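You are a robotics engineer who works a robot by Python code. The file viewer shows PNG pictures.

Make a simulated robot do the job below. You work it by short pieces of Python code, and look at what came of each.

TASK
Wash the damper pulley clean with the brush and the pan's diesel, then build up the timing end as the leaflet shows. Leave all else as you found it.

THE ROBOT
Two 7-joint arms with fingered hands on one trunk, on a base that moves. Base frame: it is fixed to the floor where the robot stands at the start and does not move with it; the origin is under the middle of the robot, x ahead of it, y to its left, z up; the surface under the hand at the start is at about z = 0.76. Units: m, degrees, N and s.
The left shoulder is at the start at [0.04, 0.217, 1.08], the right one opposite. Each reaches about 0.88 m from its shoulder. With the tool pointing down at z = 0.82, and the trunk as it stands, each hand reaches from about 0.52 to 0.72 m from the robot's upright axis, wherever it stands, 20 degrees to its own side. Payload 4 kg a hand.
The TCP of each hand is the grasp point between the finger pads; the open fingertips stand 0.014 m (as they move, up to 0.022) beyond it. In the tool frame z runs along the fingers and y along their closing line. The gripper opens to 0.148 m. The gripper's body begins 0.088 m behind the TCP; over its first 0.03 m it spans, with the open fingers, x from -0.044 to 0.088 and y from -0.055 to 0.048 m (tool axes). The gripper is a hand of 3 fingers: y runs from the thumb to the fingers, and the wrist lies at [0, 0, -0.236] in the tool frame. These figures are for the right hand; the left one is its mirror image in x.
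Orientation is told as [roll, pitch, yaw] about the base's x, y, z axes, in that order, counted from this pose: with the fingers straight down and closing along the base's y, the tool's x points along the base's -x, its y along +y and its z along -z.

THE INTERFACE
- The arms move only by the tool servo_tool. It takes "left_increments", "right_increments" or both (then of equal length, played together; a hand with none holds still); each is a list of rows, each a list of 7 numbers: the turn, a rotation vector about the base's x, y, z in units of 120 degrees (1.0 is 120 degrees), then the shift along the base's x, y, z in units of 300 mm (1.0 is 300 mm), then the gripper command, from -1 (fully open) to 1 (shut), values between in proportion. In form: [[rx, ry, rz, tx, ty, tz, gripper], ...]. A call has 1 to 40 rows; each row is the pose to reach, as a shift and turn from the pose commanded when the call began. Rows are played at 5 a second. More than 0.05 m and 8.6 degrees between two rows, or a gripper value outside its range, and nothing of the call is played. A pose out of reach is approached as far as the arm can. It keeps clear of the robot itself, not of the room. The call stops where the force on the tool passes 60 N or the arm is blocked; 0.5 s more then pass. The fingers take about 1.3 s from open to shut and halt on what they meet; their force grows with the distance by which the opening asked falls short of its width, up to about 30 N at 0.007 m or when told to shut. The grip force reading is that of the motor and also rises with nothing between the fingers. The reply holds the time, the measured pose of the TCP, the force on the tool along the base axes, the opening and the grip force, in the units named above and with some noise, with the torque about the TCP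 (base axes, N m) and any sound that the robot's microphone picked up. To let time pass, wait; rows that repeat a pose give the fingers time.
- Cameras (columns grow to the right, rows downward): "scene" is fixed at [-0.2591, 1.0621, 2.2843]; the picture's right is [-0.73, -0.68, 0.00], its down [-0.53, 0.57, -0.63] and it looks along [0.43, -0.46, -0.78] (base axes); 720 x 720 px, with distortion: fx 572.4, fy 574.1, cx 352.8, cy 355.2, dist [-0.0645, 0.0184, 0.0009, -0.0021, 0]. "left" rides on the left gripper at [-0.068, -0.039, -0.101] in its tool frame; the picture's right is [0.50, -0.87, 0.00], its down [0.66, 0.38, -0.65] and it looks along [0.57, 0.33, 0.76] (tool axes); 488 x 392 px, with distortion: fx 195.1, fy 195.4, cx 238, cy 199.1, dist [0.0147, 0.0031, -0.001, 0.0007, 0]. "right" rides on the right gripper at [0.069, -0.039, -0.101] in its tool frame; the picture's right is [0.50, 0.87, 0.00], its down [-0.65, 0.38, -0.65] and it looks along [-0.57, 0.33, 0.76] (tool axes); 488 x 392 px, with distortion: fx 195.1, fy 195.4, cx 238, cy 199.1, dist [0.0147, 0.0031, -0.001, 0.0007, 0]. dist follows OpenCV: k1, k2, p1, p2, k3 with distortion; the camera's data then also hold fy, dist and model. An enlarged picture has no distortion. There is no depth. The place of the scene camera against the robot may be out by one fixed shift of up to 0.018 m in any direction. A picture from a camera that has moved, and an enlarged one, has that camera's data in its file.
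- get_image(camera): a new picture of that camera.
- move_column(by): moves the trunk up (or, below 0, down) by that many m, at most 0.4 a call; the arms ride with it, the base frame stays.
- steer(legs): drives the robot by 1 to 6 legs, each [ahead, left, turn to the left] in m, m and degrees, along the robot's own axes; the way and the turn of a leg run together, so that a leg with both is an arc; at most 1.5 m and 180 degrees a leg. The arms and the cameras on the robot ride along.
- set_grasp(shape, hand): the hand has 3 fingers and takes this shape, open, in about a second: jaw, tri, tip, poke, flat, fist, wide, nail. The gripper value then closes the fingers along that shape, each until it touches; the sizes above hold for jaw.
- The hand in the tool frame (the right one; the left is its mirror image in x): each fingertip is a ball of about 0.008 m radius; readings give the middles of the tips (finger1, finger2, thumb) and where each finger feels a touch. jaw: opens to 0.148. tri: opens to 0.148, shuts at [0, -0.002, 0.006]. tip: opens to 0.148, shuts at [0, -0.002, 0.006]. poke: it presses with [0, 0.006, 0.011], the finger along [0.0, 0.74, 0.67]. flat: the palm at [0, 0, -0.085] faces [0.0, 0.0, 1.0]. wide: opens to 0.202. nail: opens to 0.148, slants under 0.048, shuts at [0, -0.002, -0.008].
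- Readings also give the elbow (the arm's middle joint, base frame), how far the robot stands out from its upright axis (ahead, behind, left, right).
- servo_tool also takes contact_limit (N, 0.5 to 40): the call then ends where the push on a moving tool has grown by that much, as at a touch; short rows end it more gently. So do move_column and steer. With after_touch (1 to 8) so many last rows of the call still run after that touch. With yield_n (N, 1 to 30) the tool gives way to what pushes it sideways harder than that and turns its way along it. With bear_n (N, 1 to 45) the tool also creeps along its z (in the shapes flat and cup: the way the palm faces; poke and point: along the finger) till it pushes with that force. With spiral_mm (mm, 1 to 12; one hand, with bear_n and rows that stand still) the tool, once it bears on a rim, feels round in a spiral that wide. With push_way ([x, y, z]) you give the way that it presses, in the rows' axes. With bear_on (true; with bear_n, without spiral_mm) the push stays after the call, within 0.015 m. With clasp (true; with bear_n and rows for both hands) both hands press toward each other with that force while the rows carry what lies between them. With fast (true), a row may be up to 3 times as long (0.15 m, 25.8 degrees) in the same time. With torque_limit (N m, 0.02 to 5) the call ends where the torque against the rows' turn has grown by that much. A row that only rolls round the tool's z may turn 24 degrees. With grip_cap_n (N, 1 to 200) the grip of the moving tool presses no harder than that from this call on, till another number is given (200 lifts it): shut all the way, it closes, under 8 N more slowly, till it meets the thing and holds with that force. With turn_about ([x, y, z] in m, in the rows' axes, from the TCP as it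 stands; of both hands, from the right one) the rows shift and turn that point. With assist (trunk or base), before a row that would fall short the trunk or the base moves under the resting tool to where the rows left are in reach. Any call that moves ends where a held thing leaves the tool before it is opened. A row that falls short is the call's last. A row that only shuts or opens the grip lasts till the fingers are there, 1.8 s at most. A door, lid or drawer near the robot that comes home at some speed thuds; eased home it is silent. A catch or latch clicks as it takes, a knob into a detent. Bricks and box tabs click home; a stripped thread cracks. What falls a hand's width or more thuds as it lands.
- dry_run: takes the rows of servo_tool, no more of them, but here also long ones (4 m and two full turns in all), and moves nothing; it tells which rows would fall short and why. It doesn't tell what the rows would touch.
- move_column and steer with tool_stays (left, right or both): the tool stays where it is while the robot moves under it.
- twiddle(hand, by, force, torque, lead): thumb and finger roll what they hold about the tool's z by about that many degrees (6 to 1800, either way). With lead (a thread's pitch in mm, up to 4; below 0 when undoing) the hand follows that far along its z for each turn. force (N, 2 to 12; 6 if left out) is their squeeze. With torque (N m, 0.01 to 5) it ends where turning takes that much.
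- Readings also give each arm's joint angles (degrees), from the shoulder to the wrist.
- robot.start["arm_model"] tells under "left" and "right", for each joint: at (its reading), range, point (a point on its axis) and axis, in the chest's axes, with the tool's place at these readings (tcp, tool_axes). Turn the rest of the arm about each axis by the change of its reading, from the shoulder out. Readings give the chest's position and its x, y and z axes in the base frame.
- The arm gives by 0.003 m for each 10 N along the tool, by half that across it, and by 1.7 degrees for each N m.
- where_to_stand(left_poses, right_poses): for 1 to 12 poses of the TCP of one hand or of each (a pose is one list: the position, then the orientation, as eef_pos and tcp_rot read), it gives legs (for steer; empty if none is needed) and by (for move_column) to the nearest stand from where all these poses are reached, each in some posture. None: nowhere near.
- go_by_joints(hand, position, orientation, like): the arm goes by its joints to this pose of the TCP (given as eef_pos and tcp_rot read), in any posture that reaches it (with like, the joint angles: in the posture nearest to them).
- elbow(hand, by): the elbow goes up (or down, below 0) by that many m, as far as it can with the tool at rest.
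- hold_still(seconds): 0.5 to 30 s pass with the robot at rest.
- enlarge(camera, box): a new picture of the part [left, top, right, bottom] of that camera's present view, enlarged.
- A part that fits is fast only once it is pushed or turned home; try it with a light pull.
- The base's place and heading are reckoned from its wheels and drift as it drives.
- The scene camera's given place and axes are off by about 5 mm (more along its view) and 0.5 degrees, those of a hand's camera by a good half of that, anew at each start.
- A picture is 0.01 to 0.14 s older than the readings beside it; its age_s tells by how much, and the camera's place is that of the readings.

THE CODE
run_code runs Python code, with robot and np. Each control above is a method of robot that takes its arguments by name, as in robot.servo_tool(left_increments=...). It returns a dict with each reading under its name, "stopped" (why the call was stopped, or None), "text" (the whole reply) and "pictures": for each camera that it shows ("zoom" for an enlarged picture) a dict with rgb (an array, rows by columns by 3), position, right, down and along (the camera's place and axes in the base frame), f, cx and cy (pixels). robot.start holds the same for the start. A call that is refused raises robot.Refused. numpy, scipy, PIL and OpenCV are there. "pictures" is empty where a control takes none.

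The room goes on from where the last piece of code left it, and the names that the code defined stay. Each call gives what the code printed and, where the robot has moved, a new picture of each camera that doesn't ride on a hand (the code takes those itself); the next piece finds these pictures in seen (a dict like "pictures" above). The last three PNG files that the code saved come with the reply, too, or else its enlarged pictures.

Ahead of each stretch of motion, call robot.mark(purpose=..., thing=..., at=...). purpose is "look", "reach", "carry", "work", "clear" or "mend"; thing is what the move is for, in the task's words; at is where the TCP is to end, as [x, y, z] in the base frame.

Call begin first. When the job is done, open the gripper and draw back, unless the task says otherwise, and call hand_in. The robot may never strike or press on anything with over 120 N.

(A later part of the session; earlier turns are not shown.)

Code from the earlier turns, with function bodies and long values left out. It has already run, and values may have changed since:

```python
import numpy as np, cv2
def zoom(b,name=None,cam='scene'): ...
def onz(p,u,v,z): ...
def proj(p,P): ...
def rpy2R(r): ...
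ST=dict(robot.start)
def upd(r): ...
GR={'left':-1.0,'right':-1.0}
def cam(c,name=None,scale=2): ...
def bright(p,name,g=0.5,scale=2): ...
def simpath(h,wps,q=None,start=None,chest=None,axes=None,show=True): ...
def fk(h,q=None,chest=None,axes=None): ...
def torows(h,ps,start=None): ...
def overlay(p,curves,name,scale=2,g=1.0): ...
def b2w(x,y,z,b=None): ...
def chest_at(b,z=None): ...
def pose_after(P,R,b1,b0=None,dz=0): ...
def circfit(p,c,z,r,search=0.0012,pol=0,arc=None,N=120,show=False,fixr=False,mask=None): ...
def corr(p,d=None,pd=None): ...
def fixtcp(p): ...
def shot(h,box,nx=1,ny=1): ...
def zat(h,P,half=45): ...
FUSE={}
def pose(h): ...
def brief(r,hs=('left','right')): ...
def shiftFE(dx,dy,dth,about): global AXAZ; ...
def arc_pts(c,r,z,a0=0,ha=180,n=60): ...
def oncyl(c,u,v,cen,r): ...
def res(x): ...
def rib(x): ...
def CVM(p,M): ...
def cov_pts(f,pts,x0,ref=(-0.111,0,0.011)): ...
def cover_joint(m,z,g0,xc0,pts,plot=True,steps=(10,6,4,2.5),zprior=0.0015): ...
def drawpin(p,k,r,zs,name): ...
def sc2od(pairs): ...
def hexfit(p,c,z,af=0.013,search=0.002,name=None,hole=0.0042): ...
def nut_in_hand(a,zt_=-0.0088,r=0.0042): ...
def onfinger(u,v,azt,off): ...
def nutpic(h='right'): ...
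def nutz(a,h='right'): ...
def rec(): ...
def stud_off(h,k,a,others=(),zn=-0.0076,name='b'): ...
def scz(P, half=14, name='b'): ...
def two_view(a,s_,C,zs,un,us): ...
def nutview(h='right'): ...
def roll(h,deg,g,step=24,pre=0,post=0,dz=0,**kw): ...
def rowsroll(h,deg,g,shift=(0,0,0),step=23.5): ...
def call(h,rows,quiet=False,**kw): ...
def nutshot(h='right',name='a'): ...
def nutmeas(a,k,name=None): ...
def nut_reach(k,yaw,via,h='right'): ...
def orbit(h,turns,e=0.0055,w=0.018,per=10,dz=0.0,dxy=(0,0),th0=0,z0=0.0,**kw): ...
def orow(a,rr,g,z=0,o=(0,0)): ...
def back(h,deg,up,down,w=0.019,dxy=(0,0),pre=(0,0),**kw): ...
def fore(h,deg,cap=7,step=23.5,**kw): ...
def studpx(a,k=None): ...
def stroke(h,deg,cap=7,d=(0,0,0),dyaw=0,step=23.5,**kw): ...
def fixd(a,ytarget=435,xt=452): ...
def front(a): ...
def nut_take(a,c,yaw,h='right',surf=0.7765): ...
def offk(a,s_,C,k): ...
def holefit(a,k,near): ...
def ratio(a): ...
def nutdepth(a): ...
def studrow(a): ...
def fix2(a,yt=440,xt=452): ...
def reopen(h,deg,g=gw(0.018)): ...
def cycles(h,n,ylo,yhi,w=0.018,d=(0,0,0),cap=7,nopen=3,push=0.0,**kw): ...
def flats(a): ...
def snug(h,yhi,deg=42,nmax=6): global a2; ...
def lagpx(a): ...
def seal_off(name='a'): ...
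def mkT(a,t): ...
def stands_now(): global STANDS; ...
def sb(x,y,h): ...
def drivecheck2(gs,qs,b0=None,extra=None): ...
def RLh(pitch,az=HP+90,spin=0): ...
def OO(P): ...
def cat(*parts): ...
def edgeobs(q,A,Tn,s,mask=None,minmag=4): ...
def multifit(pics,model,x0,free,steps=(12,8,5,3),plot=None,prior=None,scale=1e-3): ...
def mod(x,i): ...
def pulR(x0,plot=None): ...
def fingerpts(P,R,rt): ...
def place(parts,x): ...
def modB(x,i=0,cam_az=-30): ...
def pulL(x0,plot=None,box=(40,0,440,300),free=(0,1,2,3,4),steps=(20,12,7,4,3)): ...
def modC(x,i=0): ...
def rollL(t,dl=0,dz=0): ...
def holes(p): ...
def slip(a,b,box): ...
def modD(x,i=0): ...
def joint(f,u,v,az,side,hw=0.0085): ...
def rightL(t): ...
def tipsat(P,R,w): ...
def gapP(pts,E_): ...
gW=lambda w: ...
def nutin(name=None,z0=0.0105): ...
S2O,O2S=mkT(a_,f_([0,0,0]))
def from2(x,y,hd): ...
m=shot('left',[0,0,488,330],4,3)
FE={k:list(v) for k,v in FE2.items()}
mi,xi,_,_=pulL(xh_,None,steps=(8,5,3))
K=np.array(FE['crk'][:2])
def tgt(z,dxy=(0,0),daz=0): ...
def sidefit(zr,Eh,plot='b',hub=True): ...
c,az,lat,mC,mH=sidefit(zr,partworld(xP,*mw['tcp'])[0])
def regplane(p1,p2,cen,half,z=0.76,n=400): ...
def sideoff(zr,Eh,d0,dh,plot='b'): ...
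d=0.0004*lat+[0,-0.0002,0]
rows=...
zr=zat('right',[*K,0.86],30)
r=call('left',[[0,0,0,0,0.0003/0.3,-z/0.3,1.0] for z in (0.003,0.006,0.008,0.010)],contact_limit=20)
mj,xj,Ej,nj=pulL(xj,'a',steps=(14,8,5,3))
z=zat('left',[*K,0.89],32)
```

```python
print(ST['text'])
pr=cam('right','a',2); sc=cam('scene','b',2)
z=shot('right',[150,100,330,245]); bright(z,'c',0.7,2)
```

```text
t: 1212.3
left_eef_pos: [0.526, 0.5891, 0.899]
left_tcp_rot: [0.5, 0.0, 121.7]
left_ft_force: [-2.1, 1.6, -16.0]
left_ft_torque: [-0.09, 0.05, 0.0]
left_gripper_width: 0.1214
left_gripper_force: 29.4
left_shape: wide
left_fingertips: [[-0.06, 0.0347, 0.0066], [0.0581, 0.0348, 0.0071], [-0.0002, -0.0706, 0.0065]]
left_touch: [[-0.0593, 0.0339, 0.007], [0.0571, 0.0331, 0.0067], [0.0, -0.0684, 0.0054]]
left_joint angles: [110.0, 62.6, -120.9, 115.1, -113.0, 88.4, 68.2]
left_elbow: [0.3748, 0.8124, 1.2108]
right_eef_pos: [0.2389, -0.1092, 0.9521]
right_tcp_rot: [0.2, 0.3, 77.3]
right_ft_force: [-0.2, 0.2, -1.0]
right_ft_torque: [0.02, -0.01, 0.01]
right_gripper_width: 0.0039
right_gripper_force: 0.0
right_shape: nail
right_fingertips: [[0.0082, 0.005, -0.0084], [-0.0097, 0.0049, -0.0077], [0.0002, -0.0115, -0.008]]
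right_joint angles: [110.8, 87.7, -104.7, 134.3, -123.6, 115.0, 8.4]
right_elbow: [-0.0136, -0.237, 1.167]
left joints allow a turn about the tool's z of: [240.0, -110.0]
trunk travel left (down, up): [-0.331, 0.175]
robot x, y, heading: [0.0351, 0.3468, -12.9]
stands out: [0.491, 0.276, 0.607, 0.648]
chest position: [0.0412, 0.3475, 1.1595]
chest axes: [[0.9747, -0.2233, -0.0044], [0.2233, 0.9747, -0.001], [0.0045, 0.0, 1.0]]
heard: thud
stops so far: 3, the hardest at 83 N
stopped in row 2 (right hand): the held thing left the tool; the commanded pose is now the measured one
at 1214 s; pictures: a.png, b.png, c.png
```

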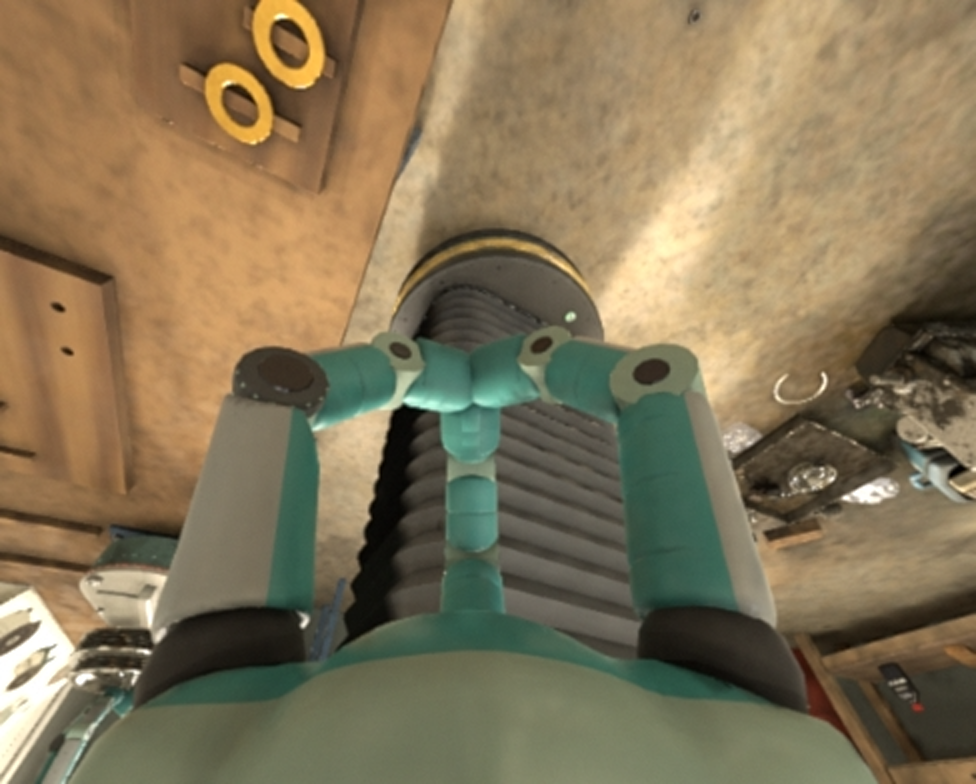

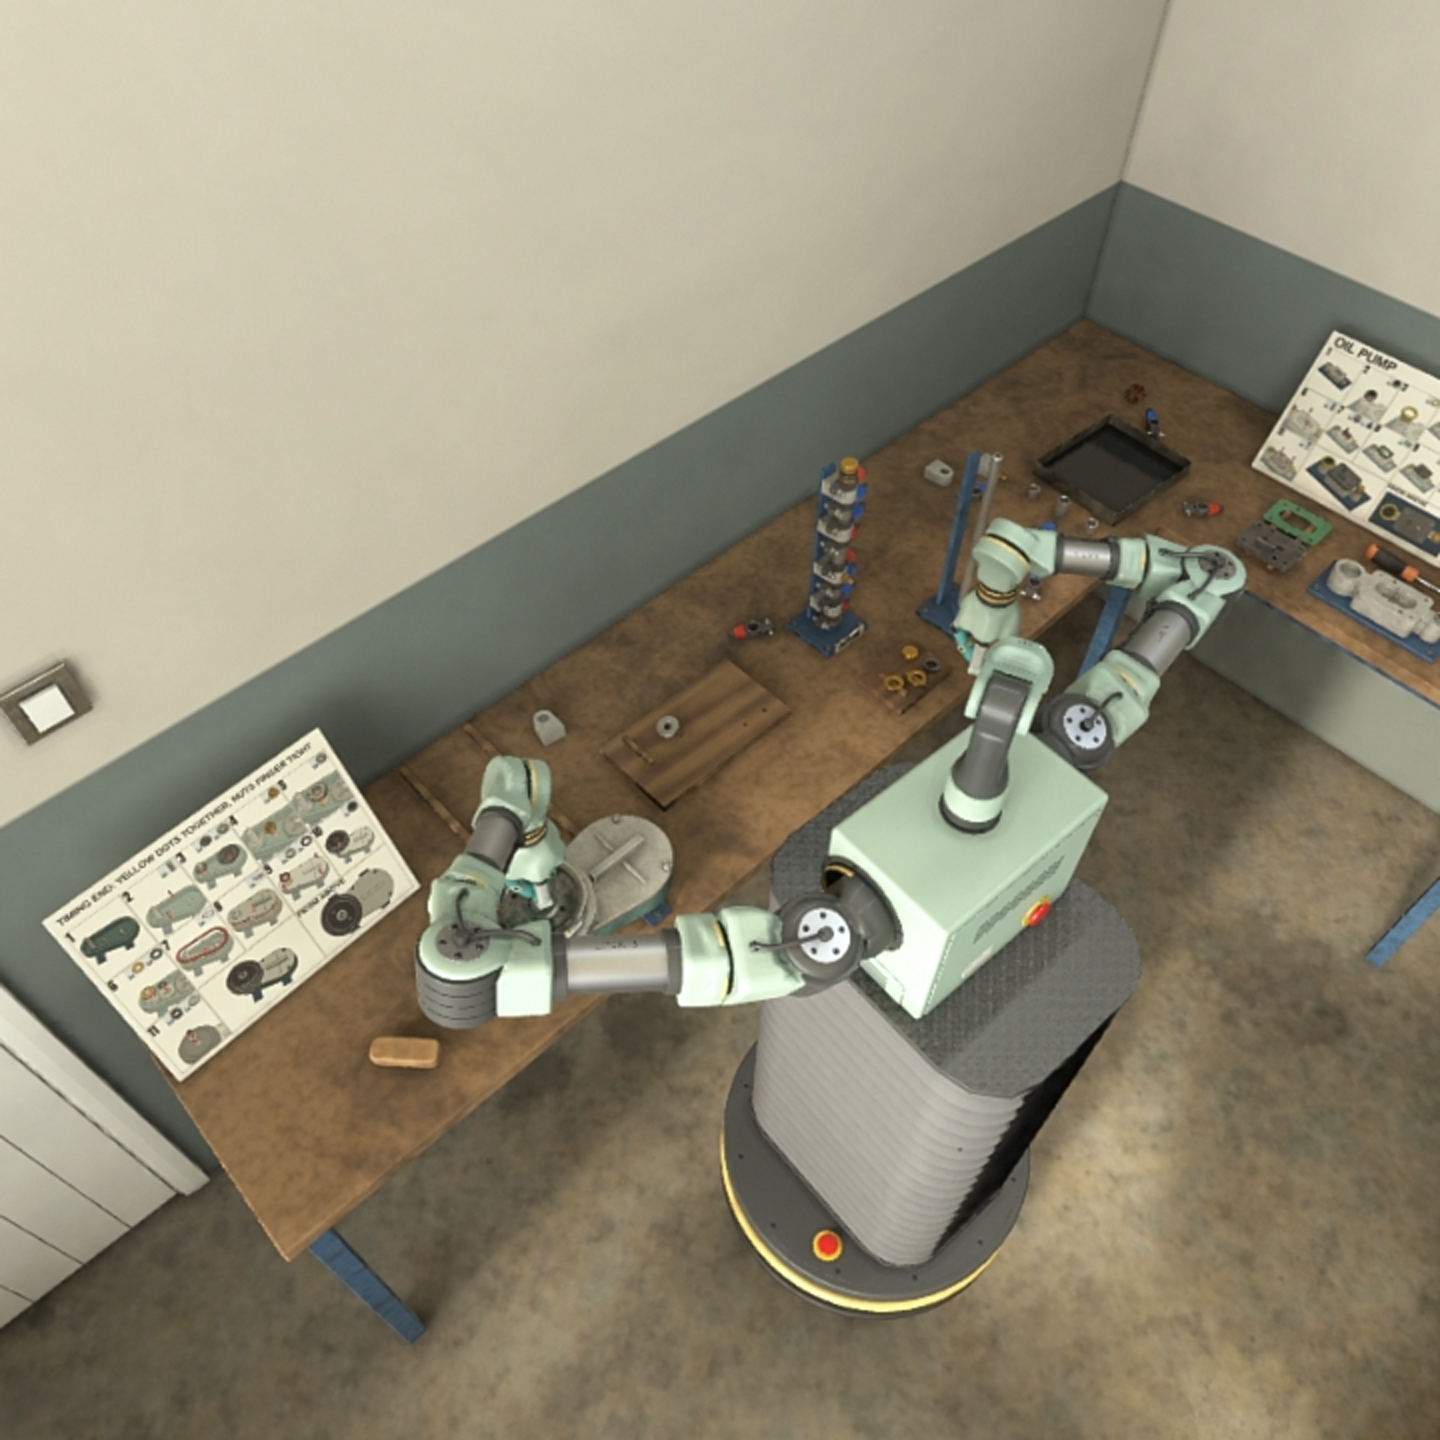

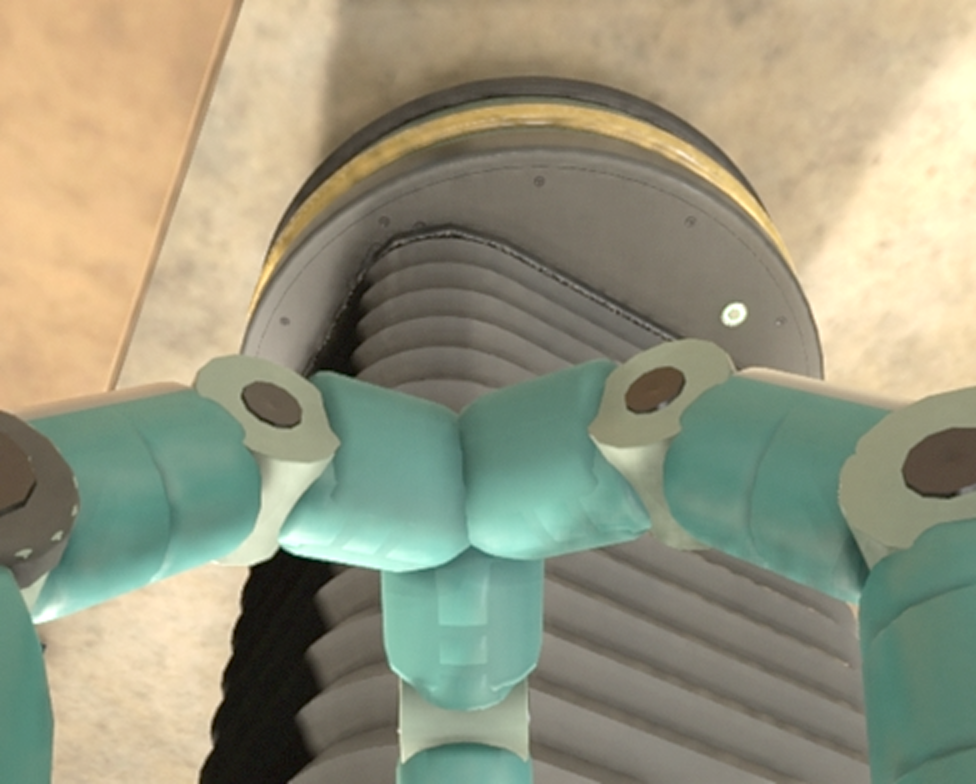

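```python
r=upd(robot.hold_still(seconds=0.5)); brief(r); print(r['left_fingertips'])
z=shot('right',[317,0,377,48]); bright(z,'a',0.8,2); c=corr(z)
pr=fixtcp(dict(cam('right'),hand='right',tcp=pose('right'))); NF=onz(corr(pr),693/2,16/2,0.006); print(NF,O2S(NF))
u=np.ravel(proj(seen['scene'],O2S(NF)[None])); print(u)
zs=zoom([u[0]-30,u[1]-30,u[0]+30,u[1]+30],'b')
```

```text
t=1214.1 stop=None
 left P=[0.5285, 0.5868, 0.9136] rot=[-0.4, 0.4, 121.7] F=[0.7, 5.1, 19.4] T=[0.15, -0.04, 0.0] w=0.0000 gf=12.1
 right P=[0.2369, -0.1104, 0.9515] rot=[0.1, 0.2, 77.3] F=[1.3, -0.4, -0.7] T=[-0.02, -0.03, -0.02] w=0.0000 gf=4.7
 | left_mean force: [2.38, 5.47, 18.39]
 | left_touch: [-, -, [-0.0027, -0.0027, 0.0128]]
 | right_mean force: [0.28, -0.23, -0.28]
 | stops so far: 3, the hardest at 83 N
[[-0.0081, 0.0065, 0.0075], [0.0089, 0.0066, 0.0079], [-0.0001, -0.0026, 0.0065]]
[-0.11909835 -0.36140352  0.006     ] [-0.1035181  -0.35498422  0.006     ]
[545.32543709 480.03172196]
at 1214 s; pictures: scene, a.png, b.png
```

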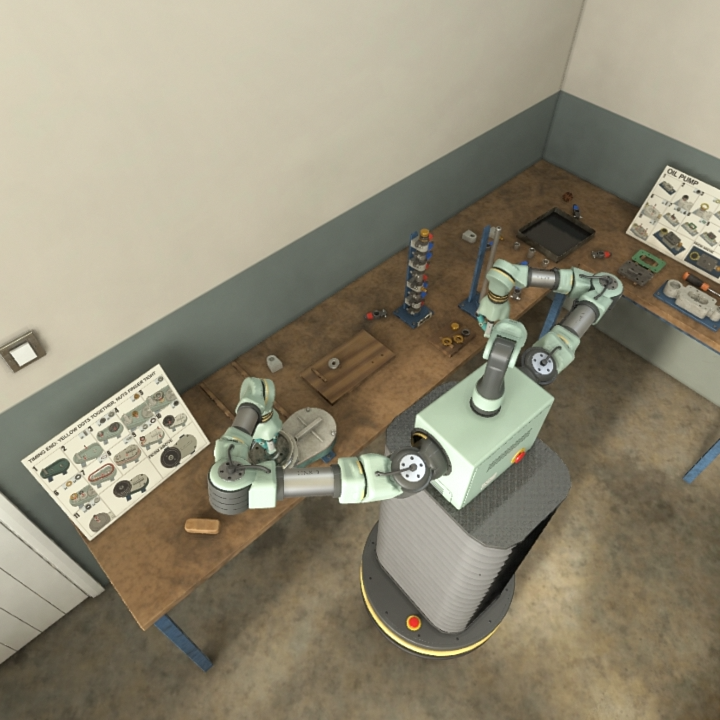

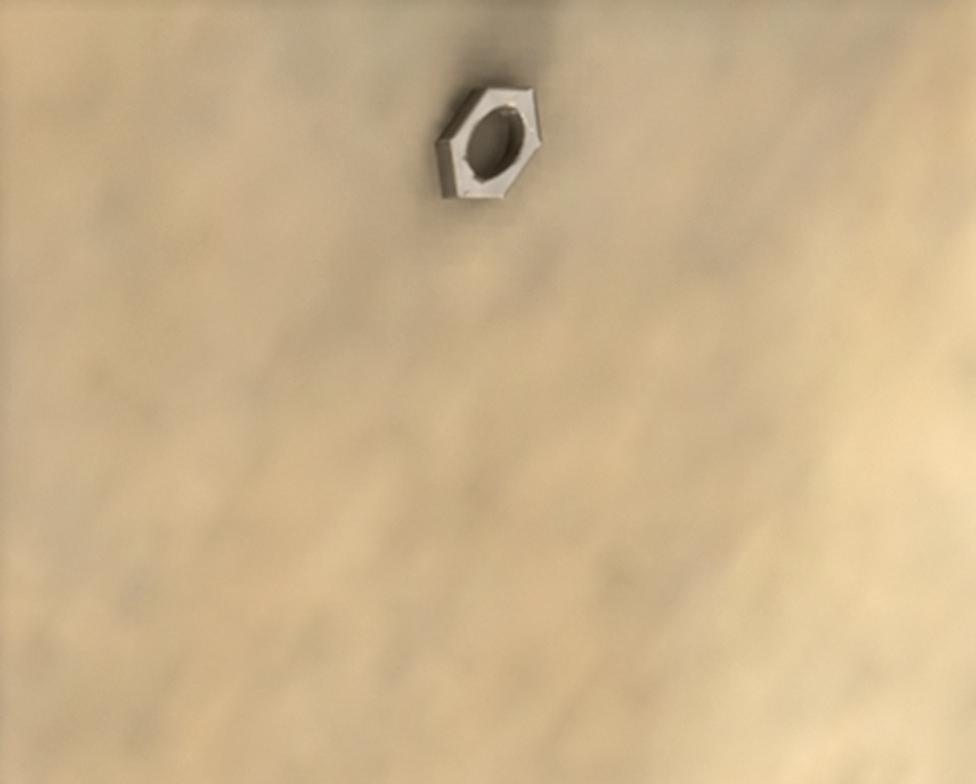

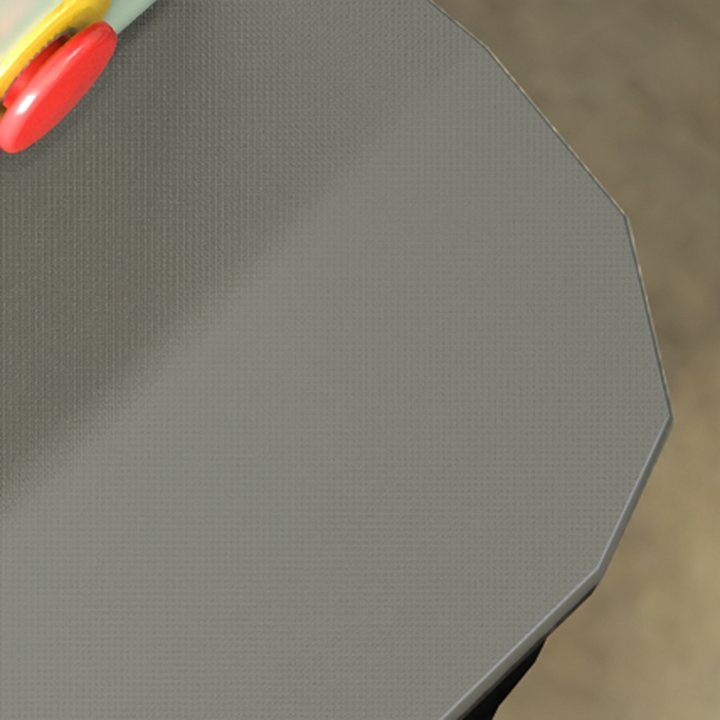

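```python
NFpic=z; FUSE.clear()
robot.mark(purpose='clear',thing='damper pulley',at=[0.528,0.587,0.945])
r=call('left',[[0,0,0,0,0,zz/0.3,g_] for zz,g_ in ((0.012,1.0),(0.026,1.0),(0.038,0.6),(0.045,0.2))])
r=upd(robot.set_grasp(shape='nail',hand='left')); GR['left']=-1; brief(r,('left',))
mk_=shot('left',[60,0,420,300],4,3); c=corr(mk_); bright(mk_,'a',0.8,1)
zC=zat('left',[*K,0.89],30); bright(zC,'b',0.7,2)
zr=zat('right',[*K,0.865],30); bright(zr,'c',0.8,2)
```

```text
t=1216.4 stop=None
 left P=[0.5276, 0.5874, 0.949] rot=[0.3, 0.1, 121.7] F=[0.2, -0.3, 0.1] T=[0.04, 0.01, 0.02] w=0.0799 gf=0.0
 | stops so far: 3, the hardest at 83 N
t=1217.3 stop=None
 left P=[0.5275, 0.5874, 0.9489] rot=[0.3, 0.1, 121.7] F=[-0.1, 0.1, -0.4] T=[0.02, 0.02, -0.02] w=0.1409 gf=0.0
 | stops so far: 3, the hardest at 83 N
at 1217 s; pictures: scene, a.png, b.png, c.png
```

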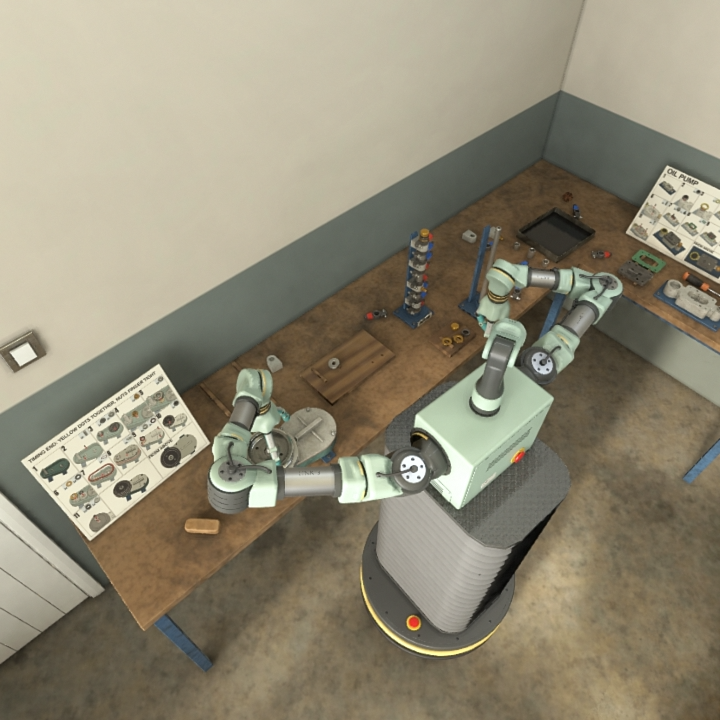

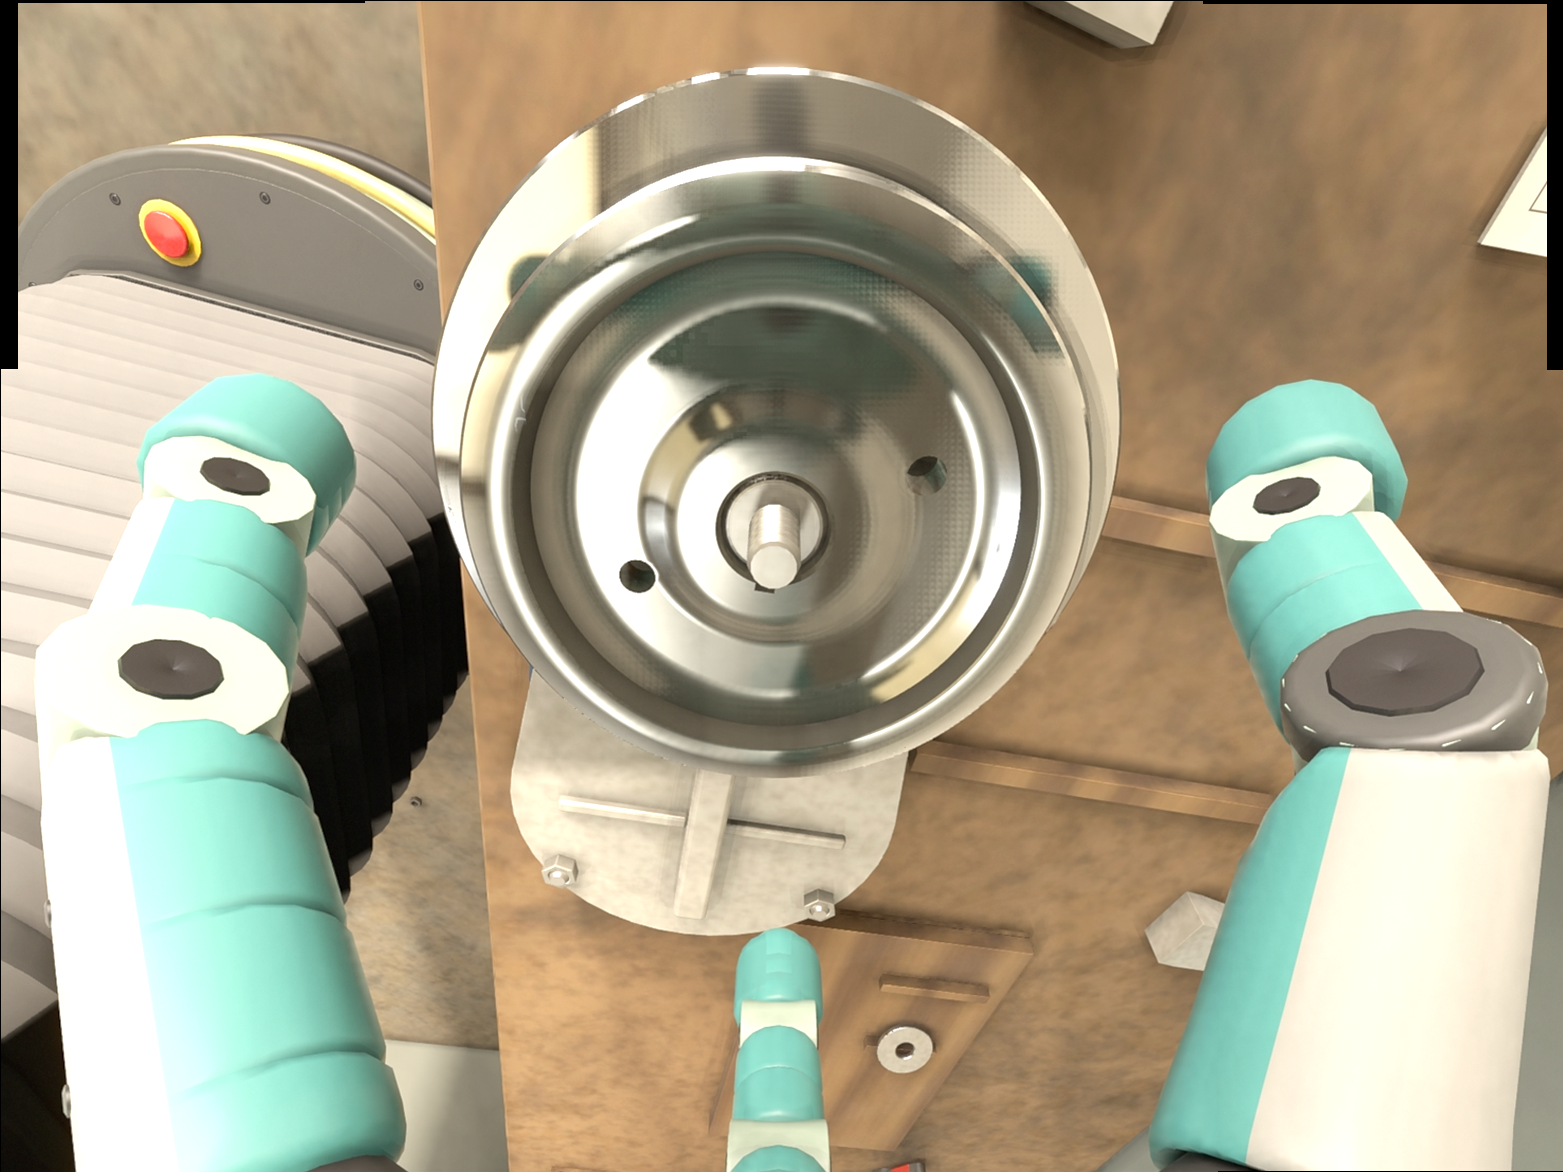

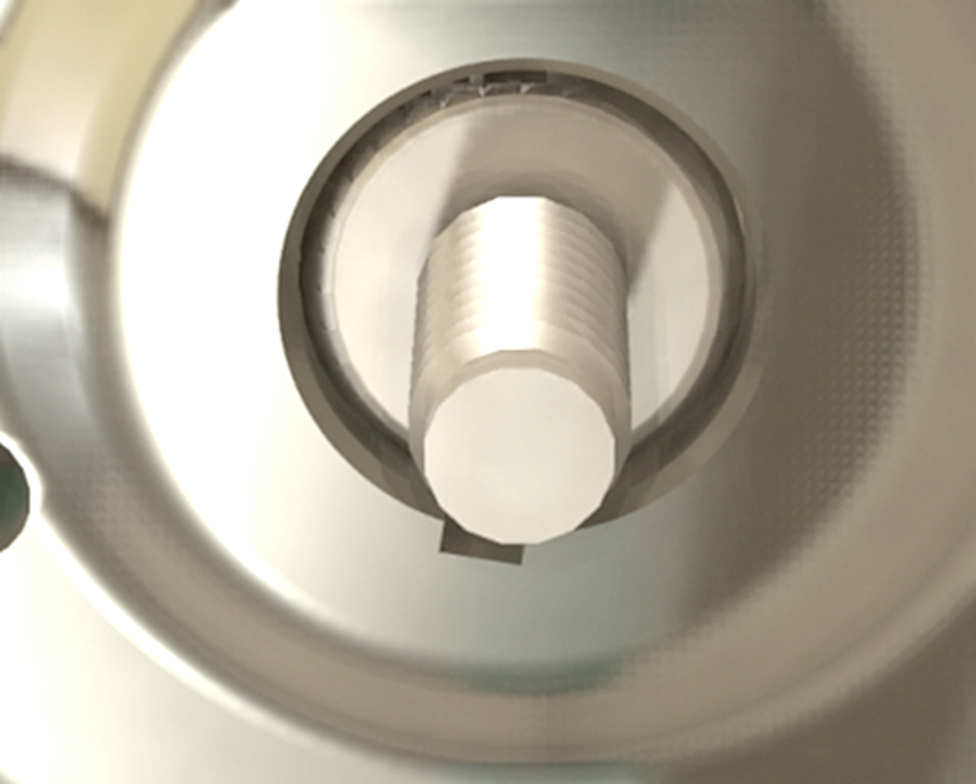

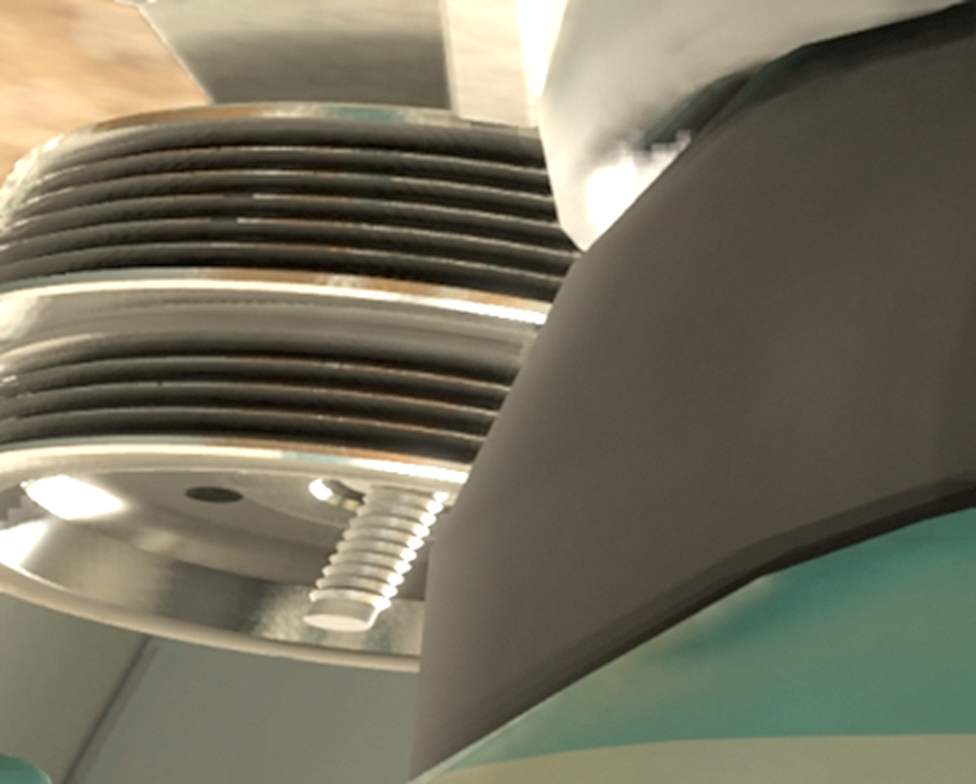

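```python
cz=corr(zC); X=onz(cz,520/2,456/2,0.901); c2,r2,q_=circfit(cz,X,0.901,0.005,0.0007); print(c2,r2,q_); Kz=c2[:2]
def m1_(x,i=0): return arc_pts(Kz,x[0],x[1],a0=92,ha=125,n=80)
for r0,z0 in ((0.0139,0.8825),(0.0110,0.882)):
    print(multifit([cz],m1_,[r0,z0],(0,1),steps=(5,3,2)))
print('stud foot',oncyl(cz,522/2,196/2,np.r_[Kz,0],0.006))
def mP(x,i=0): return place([arc_pts([0,0],0.0679,0.0668,n=120),arc_pts([0,0],0.080,0.047,a0=92,ha=80,n=150),arc_pts([0,0],0.0139,0.057,a0=92,ha=120,n=40)],x)
xq,s=multifit([c],mP,[*Kz,0.8255,0,0,0],(0,1,2,3,4),steps=(10,6,4,3),scale=[1e-3]*3+[1]*3,plot=('a',)); print(xq.round(4),s)
wz=zat('left',[0.6257,0.1788,0.788],30); bright(wz,'b',0.8,2)
print('nut on floor, left cam',onz(c,416,802,0.008))
```

```text
[0.52654687 0.58927967 0.901     ] 0.004995509214850045 1.0
(array([0.01394911, 0.88252574]), 'n [43] med 0.40 good 0.84')
(array([0.01122992, 0.88172756]), 'n [55] med 0.63 good 0.65')
stud foot [0.52639577 0.59527777 0.88166608]
[ 0.5267  0.5893  0.827   0.1889 -0.0282  0.    ] n [207] med 0.43 good 0.72
nut on floor, left cam [-0.13172842 -0.36439289  0.008     ]
at 1217 s; pictures: a.png, b.png
```

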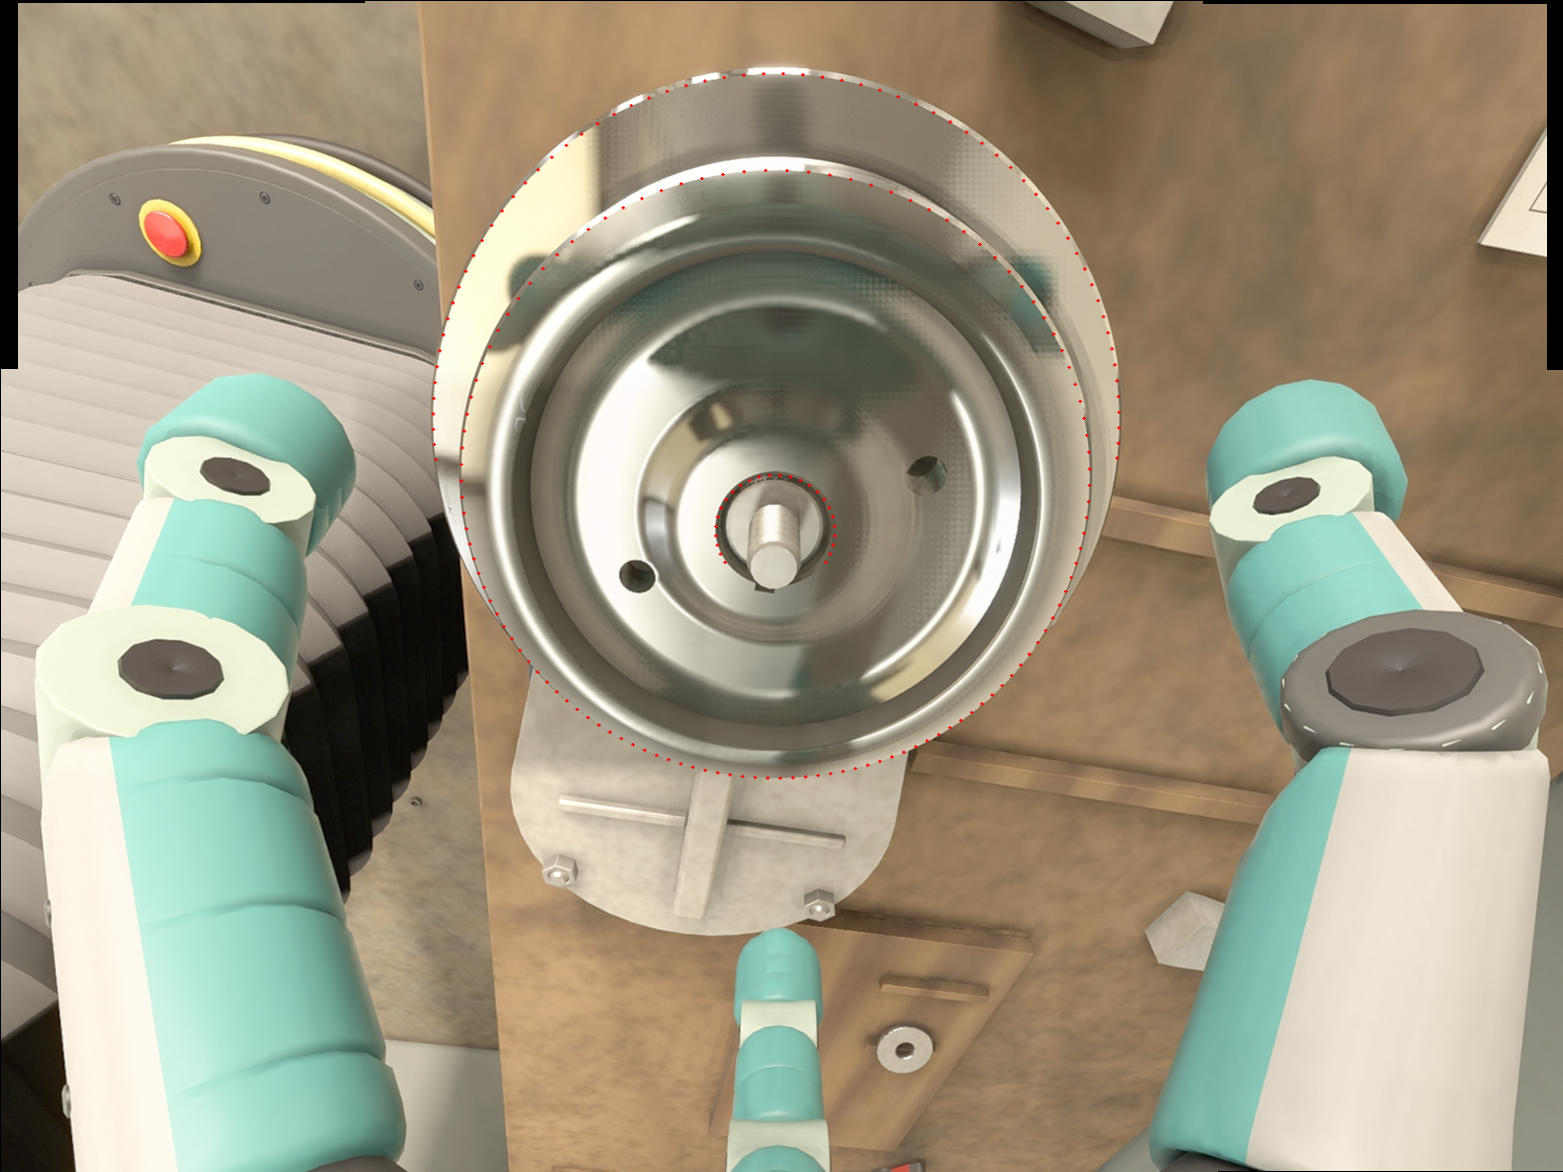

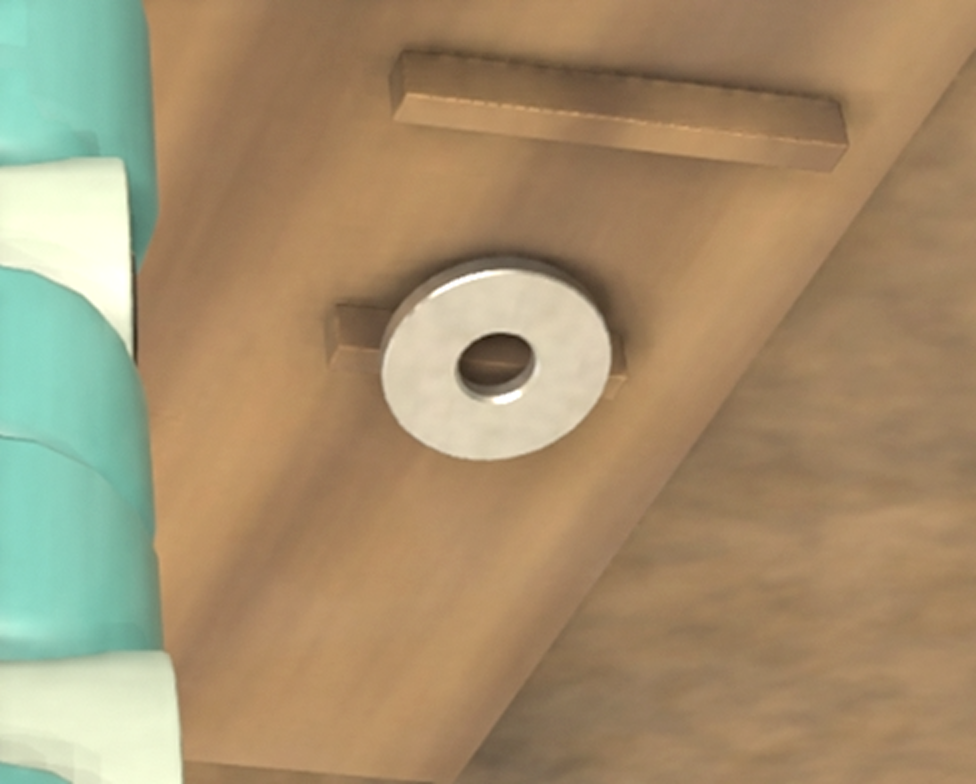

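```python
K=np.array([0.5263,0.5894]); shiftFE(*(K-np.array(FE['crk'][:2])),0,K)
cw_=corr(wz)
def mW(x,i=0): return place([arc_pts([0,0],x[6],0,n=70),arc_pts([0,0],x[7],0,n=30)],x)
X=onz(cw_,496/2,366/2,0.787); print(X)
xw,s=multifit([cw_,corr(m)],mW,[*X,-20,-3,0,0.0188,0.0066],(0,1,2,3,4,6,7),steps=(8,5,3,2),scale=[1e-3]*3+[1]*3+[1e-3]*2,prior=[0.004,0.004,0.001,5,5,1,0.002,0.002]); print(xw.round(4),s)
overlay(cw_,[mW(xw)[0]],'a',2,0.8)
print('stick',[onz(cw_,u_/2,v_/2,0.7835).round(4) for u_,v_ in [(338,345),(328,364),(626,378),(407,92),(393,120),(848,144),(832,169)]])
L=np.linalg.norm; p_=fk('left')[0]; print('arm',L(p_[3]-p_[1]),L(p_[5]-p_[3]),L(p_[5]-p_[1]),ST['left_joint angles'][3])
for zc in (1.159,1.09,1.06):
    ch,ax=chest_at(ST['robot x, y, heading'],zc); simpath('left',[([0.60,0.30,0.88],[0,0,70],0),([xw[0],xw[1]-0.008,0.7765],[0,0,51],0)],None,None,ch,ax)
w_=robot.where_to_stand(right_poses=[[-0.125,-0.363,0.001,0,0,60],[-0.125,-0.363,0.08,0,0,60]]); print(w_['text'])
```

```text
[0.62723405 0.17755532 0.787     ]
[ 6.27000e-01  1.78700e-01  7.87400e-01 -2.20927e+01  3.07980e+00
  0.00000e+00  1.89000e-02  6.40000e-03] n [100, 72] med 0.24 good 0.99
stick [array([0.6015, 0.1769, 0.7835]), array([0.6005, 0.1706, 0.7835]), array([0.6509, 0.1681, 0.7835]), array([0.6038, 0.2512, 0.7835]), array([0.6026, 0.2436, 0.7835]), array([0.6729, 0.2399, 0.7835]), array([0.6719, 0.2329, 0.7835])]
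arm 0.3664435217750585 0.2793772787402467 0.4051303639150982 114.5
left q [  78.  -18. -119.   13.  -93.   88.  -21.] elbow [0.408 0.342 1.08 ] err 0.0072 clear (0.281, [0.62, 0.17, 0.87], (np.float64(0.554), np.float64(-0.211)))
left q [  87.  -14. -114.   26.  -97.   93.  -16.] elbow [0.432 0.364 1.062] err 0.0001 clear (0.279, [0.54, 0.14, 0.82], (np.float64(0.554), np.float64(-0.211)))
left q [  91.  -12. -114.   29.  -97.   95.  -15.] elbow [0.437 0.371 1.054] err 0.0001 clear (0.279, [0.54, 0.14, 0.82], (np.float64(0.554), np.float64(-0.211)))
legs: None
by: None
at 1217 s; pictures: scene, a.png
```

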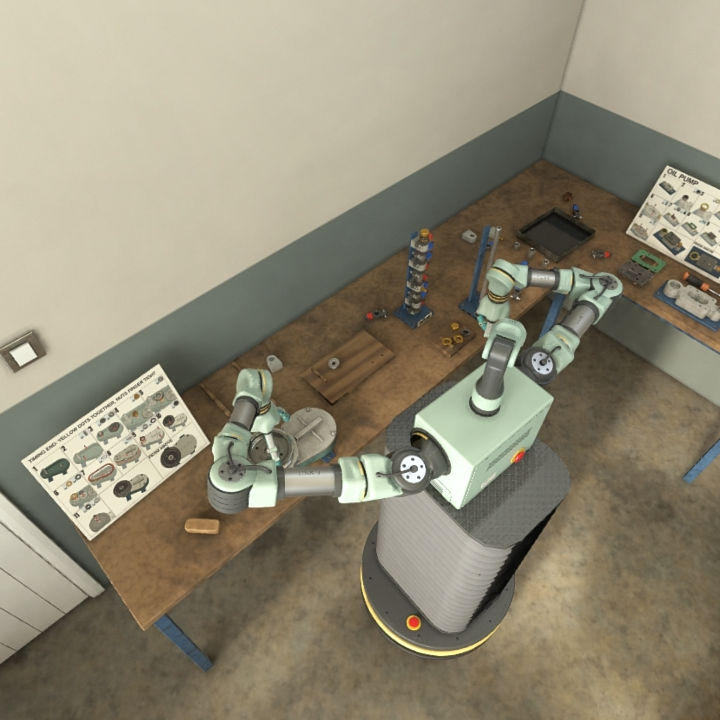

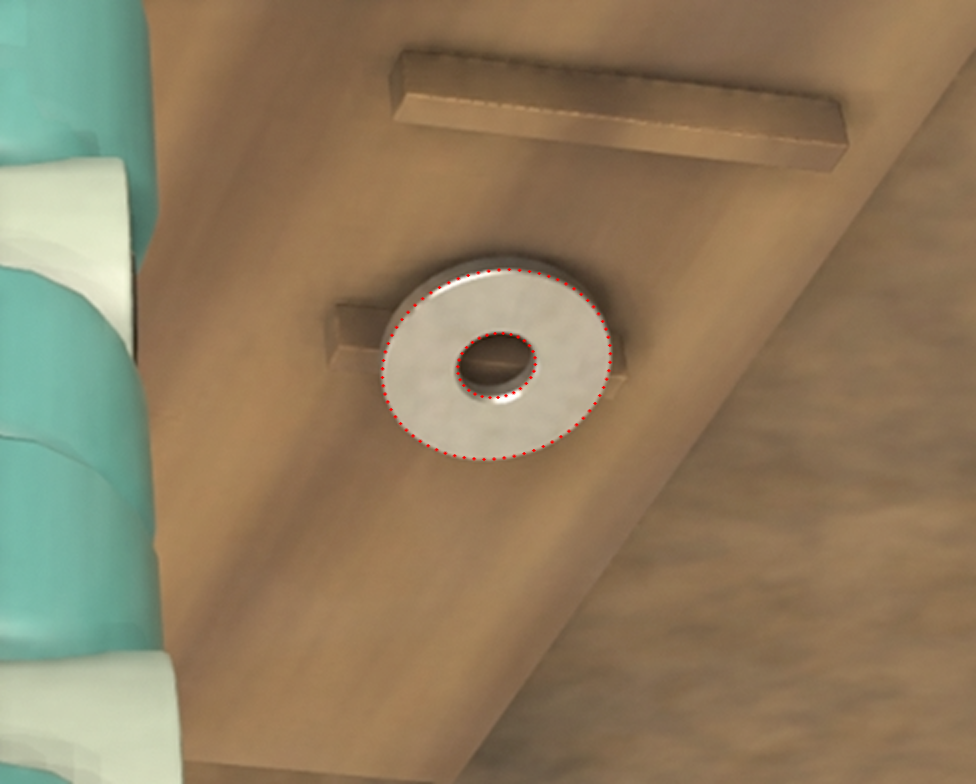

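```python
H0=ST['robot x, y, heading'][2]
for (x,y,z,yw) in [(0.04,-0.40,0.001,60),(0.04,-0.40,0.001,150),(0.10,-0.38,0.001,0),(0.04,-0.40,0.05,60),(0.04,-0.40,0.10,60),(0.04,-0.40,0.20,60),(0.04,-0.40,0.35,60)]:
    w_=robot.where_to_stand(right_poses=[[*map(float,b2w(x,y,z)),0,0,yw+H0]]); print((x,y,z,yw),w_['text'].replace('\n',' '))
P,R=pose('right')
for z in (0.33,0.001):
    ps=[(b2w(0.10,-0.42,0.6),rpy2R([0,0,H0+60]),1.0),(b2w(0.04,-0.40,z),rpy2R([0,0,H0+60]),1.0)]
    print(z,robot.dry_run(right_increments=torows('right',ps))['text'])
ch,ax=chest_at(ST['robot x, y, heading'],0.83); st=pose_after(P,R,ST['robot x, y, heading'],dz=-0.33)
for x,y in [(0.04,-0.40),(0.12,-0.38),(0.18,-0.34),(0.04,-0.36)]:
    q=simpath('right',[(b2w(x+0.08,y-0.08,0.3),[0,0,H0+90],0),(b2w(x,y,0.001),None,0)],None,st,ch,ax)
```

```text
(0.04, -0.4, 0.001, 60) legs: None by: None
(0.04, -0.4, 0.001, 150) legs: None by: None
(0.1, -0.38, 0.001, 0) legs: None by: None
(0.04, -0.4, 0.05, 60) legs: [[-0.075, -0.075, 0.0]] by: -0.3
(0.04, -0.4, 0.1, 60) legs: [[-0.075, -0.075, 0.0]] by: -0.3
(0.04, -0.4, 0.2, 60) legs: [] by: -0.3
(0.04, -0.4, 0.35, 60) legs: [] by: -0.1
0.33 right hand would fall short: row 1, 2 (row 1: joint 5 at its end (1 is at the shoulder); short by 0.011 m and 1.0 degrees; another posture of the arm reaches the last pose; with assist the robot looks for a place from which the rows are in reach)
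right fingertips at the last pose, as now bent (base frame): [[-0.022, -0.055, 0.336], [-0.014, -0.046, 0.336], [-0.012, -0.056, 0.337]]
0.001 right hand would fall short: row 1, 2 (row 1: joint 5 at its end (1 is at the shoulder); short by 0.011 m and 1.0 degrees; no clear posture reaches the last pose from here; with assist the robot looks for a place from which the rows are in reach)
right fingertips at the last pose, as now bent (base frame): [[-0.022, -0.055, 0.007], [-0.014, -0.046, 0.007], [-0.012, -0.056, 0.008]]
right q [  -6.   35.  -71.   42. -148.   11.   37.] elbow [-0.04  -0.046  0.515] err 0.0001 clear (0.179, [0.26, -0.19, 0.72], (np.float64(0.373), np.float64(-0.383)))
right q [  13.   33. -107.   42. -152.    9.   72.] elbow [ 0.048 -0.055  0.515] err 0.0001 clear (0.178, [0.26, -0.19, 0.72], (np.float64(0.373), np.float64(-0.383)))
right q [  23.   26. -123.   41. -138.   10.   73.] elbow [ 0.106 -0.035  0.514] err 0.0000 clear (0.178, [0.26, -0.19, 0.72], (np.float64(0.373), np.float64(-0.383)))
right q [ -18.   25.  -30.   49. -156.   26.    2.] elbow [-0.088  0.008  0.503] err 0.0157 clear (0.18, [0.26, -0.19, 0.72], (np.float64(0.373), np.float64(-0.383)))
at 1217 s; pictures: scene
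```

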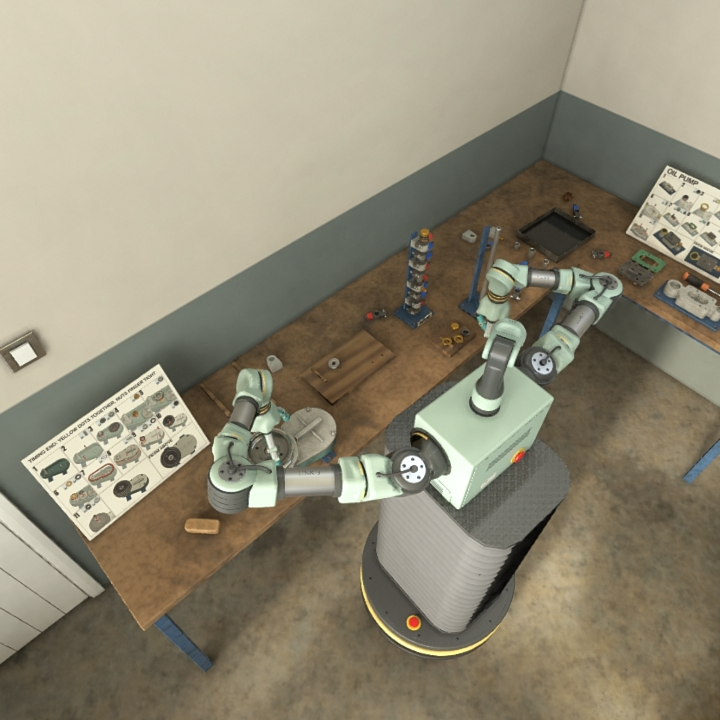

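```python
for z in (0.04,0.03,0.02,0.015,0.01,0.005):
    for (x,y) in [(0.115,-0.325),(0.06,-0.37),(0.16,-0.33)]:
        w_=robot.where_to_stand(right_poses=[[*map(float,b2w(x,y,z)),0,0,90+H0]]); print((x,y,z),w_['text'].replace('\n',' '),end=' | ')
    print()
print(fk('right')[0].round(3)-np.array(ST['chest position']))
print({k:v for k,v in robot.start['arm_model']['right'].items()})
```

```text
(0.115, -0.325, 0.04) legs: [] by: -0.3 | (0.06, -0.37, 0.04) legs: [] by: -0.3 | (0.16, -0.33, 0.04) legs: [[0.075, 0.0, 0.0]] by: -0.3 | 
(0.115, -0.325, 0.03) legs: [] by: -0.3 | (0.06, -0.37, 0.03) legs: [] by: -0.3 | (0.16, -0.33, 0.03) legs: [[0.075, 0.0, 0.0]] by: -0.3 | 
(0.115, -0.325, 0.02) legs: None by: None | (0.06, -0.37, 0.02) legs: None by: None | (0.16, -0.33, 0.02) legs: None by: None | 
(0.115, -0.325, 0.015) legs: None by: None | (0.06, -0.37, 0.015) legs: None by: None | (0.16, -0.33, 0.015) legs: None by: None | 
(0.115, -0.325, 0.01) legs: None by: None | (0.06, -0.37, 0.01) legs: None by: None | (0.16, -0.33, 0.01) legs: None by: None | 
(0.115, -0.325, 0.005) legs: None by: None | (0.06, -0.37, 0.005) legs: None by: None | (0.16, -0.33, 0.005) legs: None by: None | 
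[[ 0.0019 -0.1495  0.001 ]
 [-0.0141 -0.2175  0.001 ]
 [-0.0341 -0.3255  0.003 ]
 [-0.0521 -0.5825  0.01  ]
 [ 0.0379 -0.5575  0.019 ]
 [ 0.1949 -0.4535  0.031 ]
 [ 0.1949 -0.4535 -0.024 ]
 [ 0.1959 -0.4545 -0.205 ]]
{'at': [103.16, -13.52, 75.61, 103.96, 26.16, 129.98, -51.04], 'range': [[-66.0, 170.0], [-23.0, 147.0], [-147.0, 147.0], [2.0, 144.0], [-164.0, 164.0], [-164.0, 164.0], [-172.0, 172.0]], 'point': [[0.0349, -0.1453, 0.0011], [0.0349, -0.2155, 0.0012], [0.1385, -0.1898, 0.0259], [0.3852, -0.1583, 0.0925], [0.4077, -0.2446, 0.1218], [0.3943, -0.4278, 0.1656], [0.3948, -0.4279, 0.1106]], 'axis': [[0.0, -1.0, 0.001], [0.2323, -0.001, -0.9727], [0.9457, 0.2339, 0.2256], [0.2814, -0.2425, -0.9284], [-0.0706, -0.9702, 0.232], [0.5488, -0.6738, -0.4948], [0.0086, -0.001, -1.0]], 'slides': [False, False, False, False, False, False, False], 'tcp': [0.3964, -0.4281, -0.07], 'tool_axes': [[-1.0, 0.0, -0.0086], [0.0, 1.0, -0.001], [0.0086, -0.001, -1.0]]}
at 1217 s; pictures: scene
```

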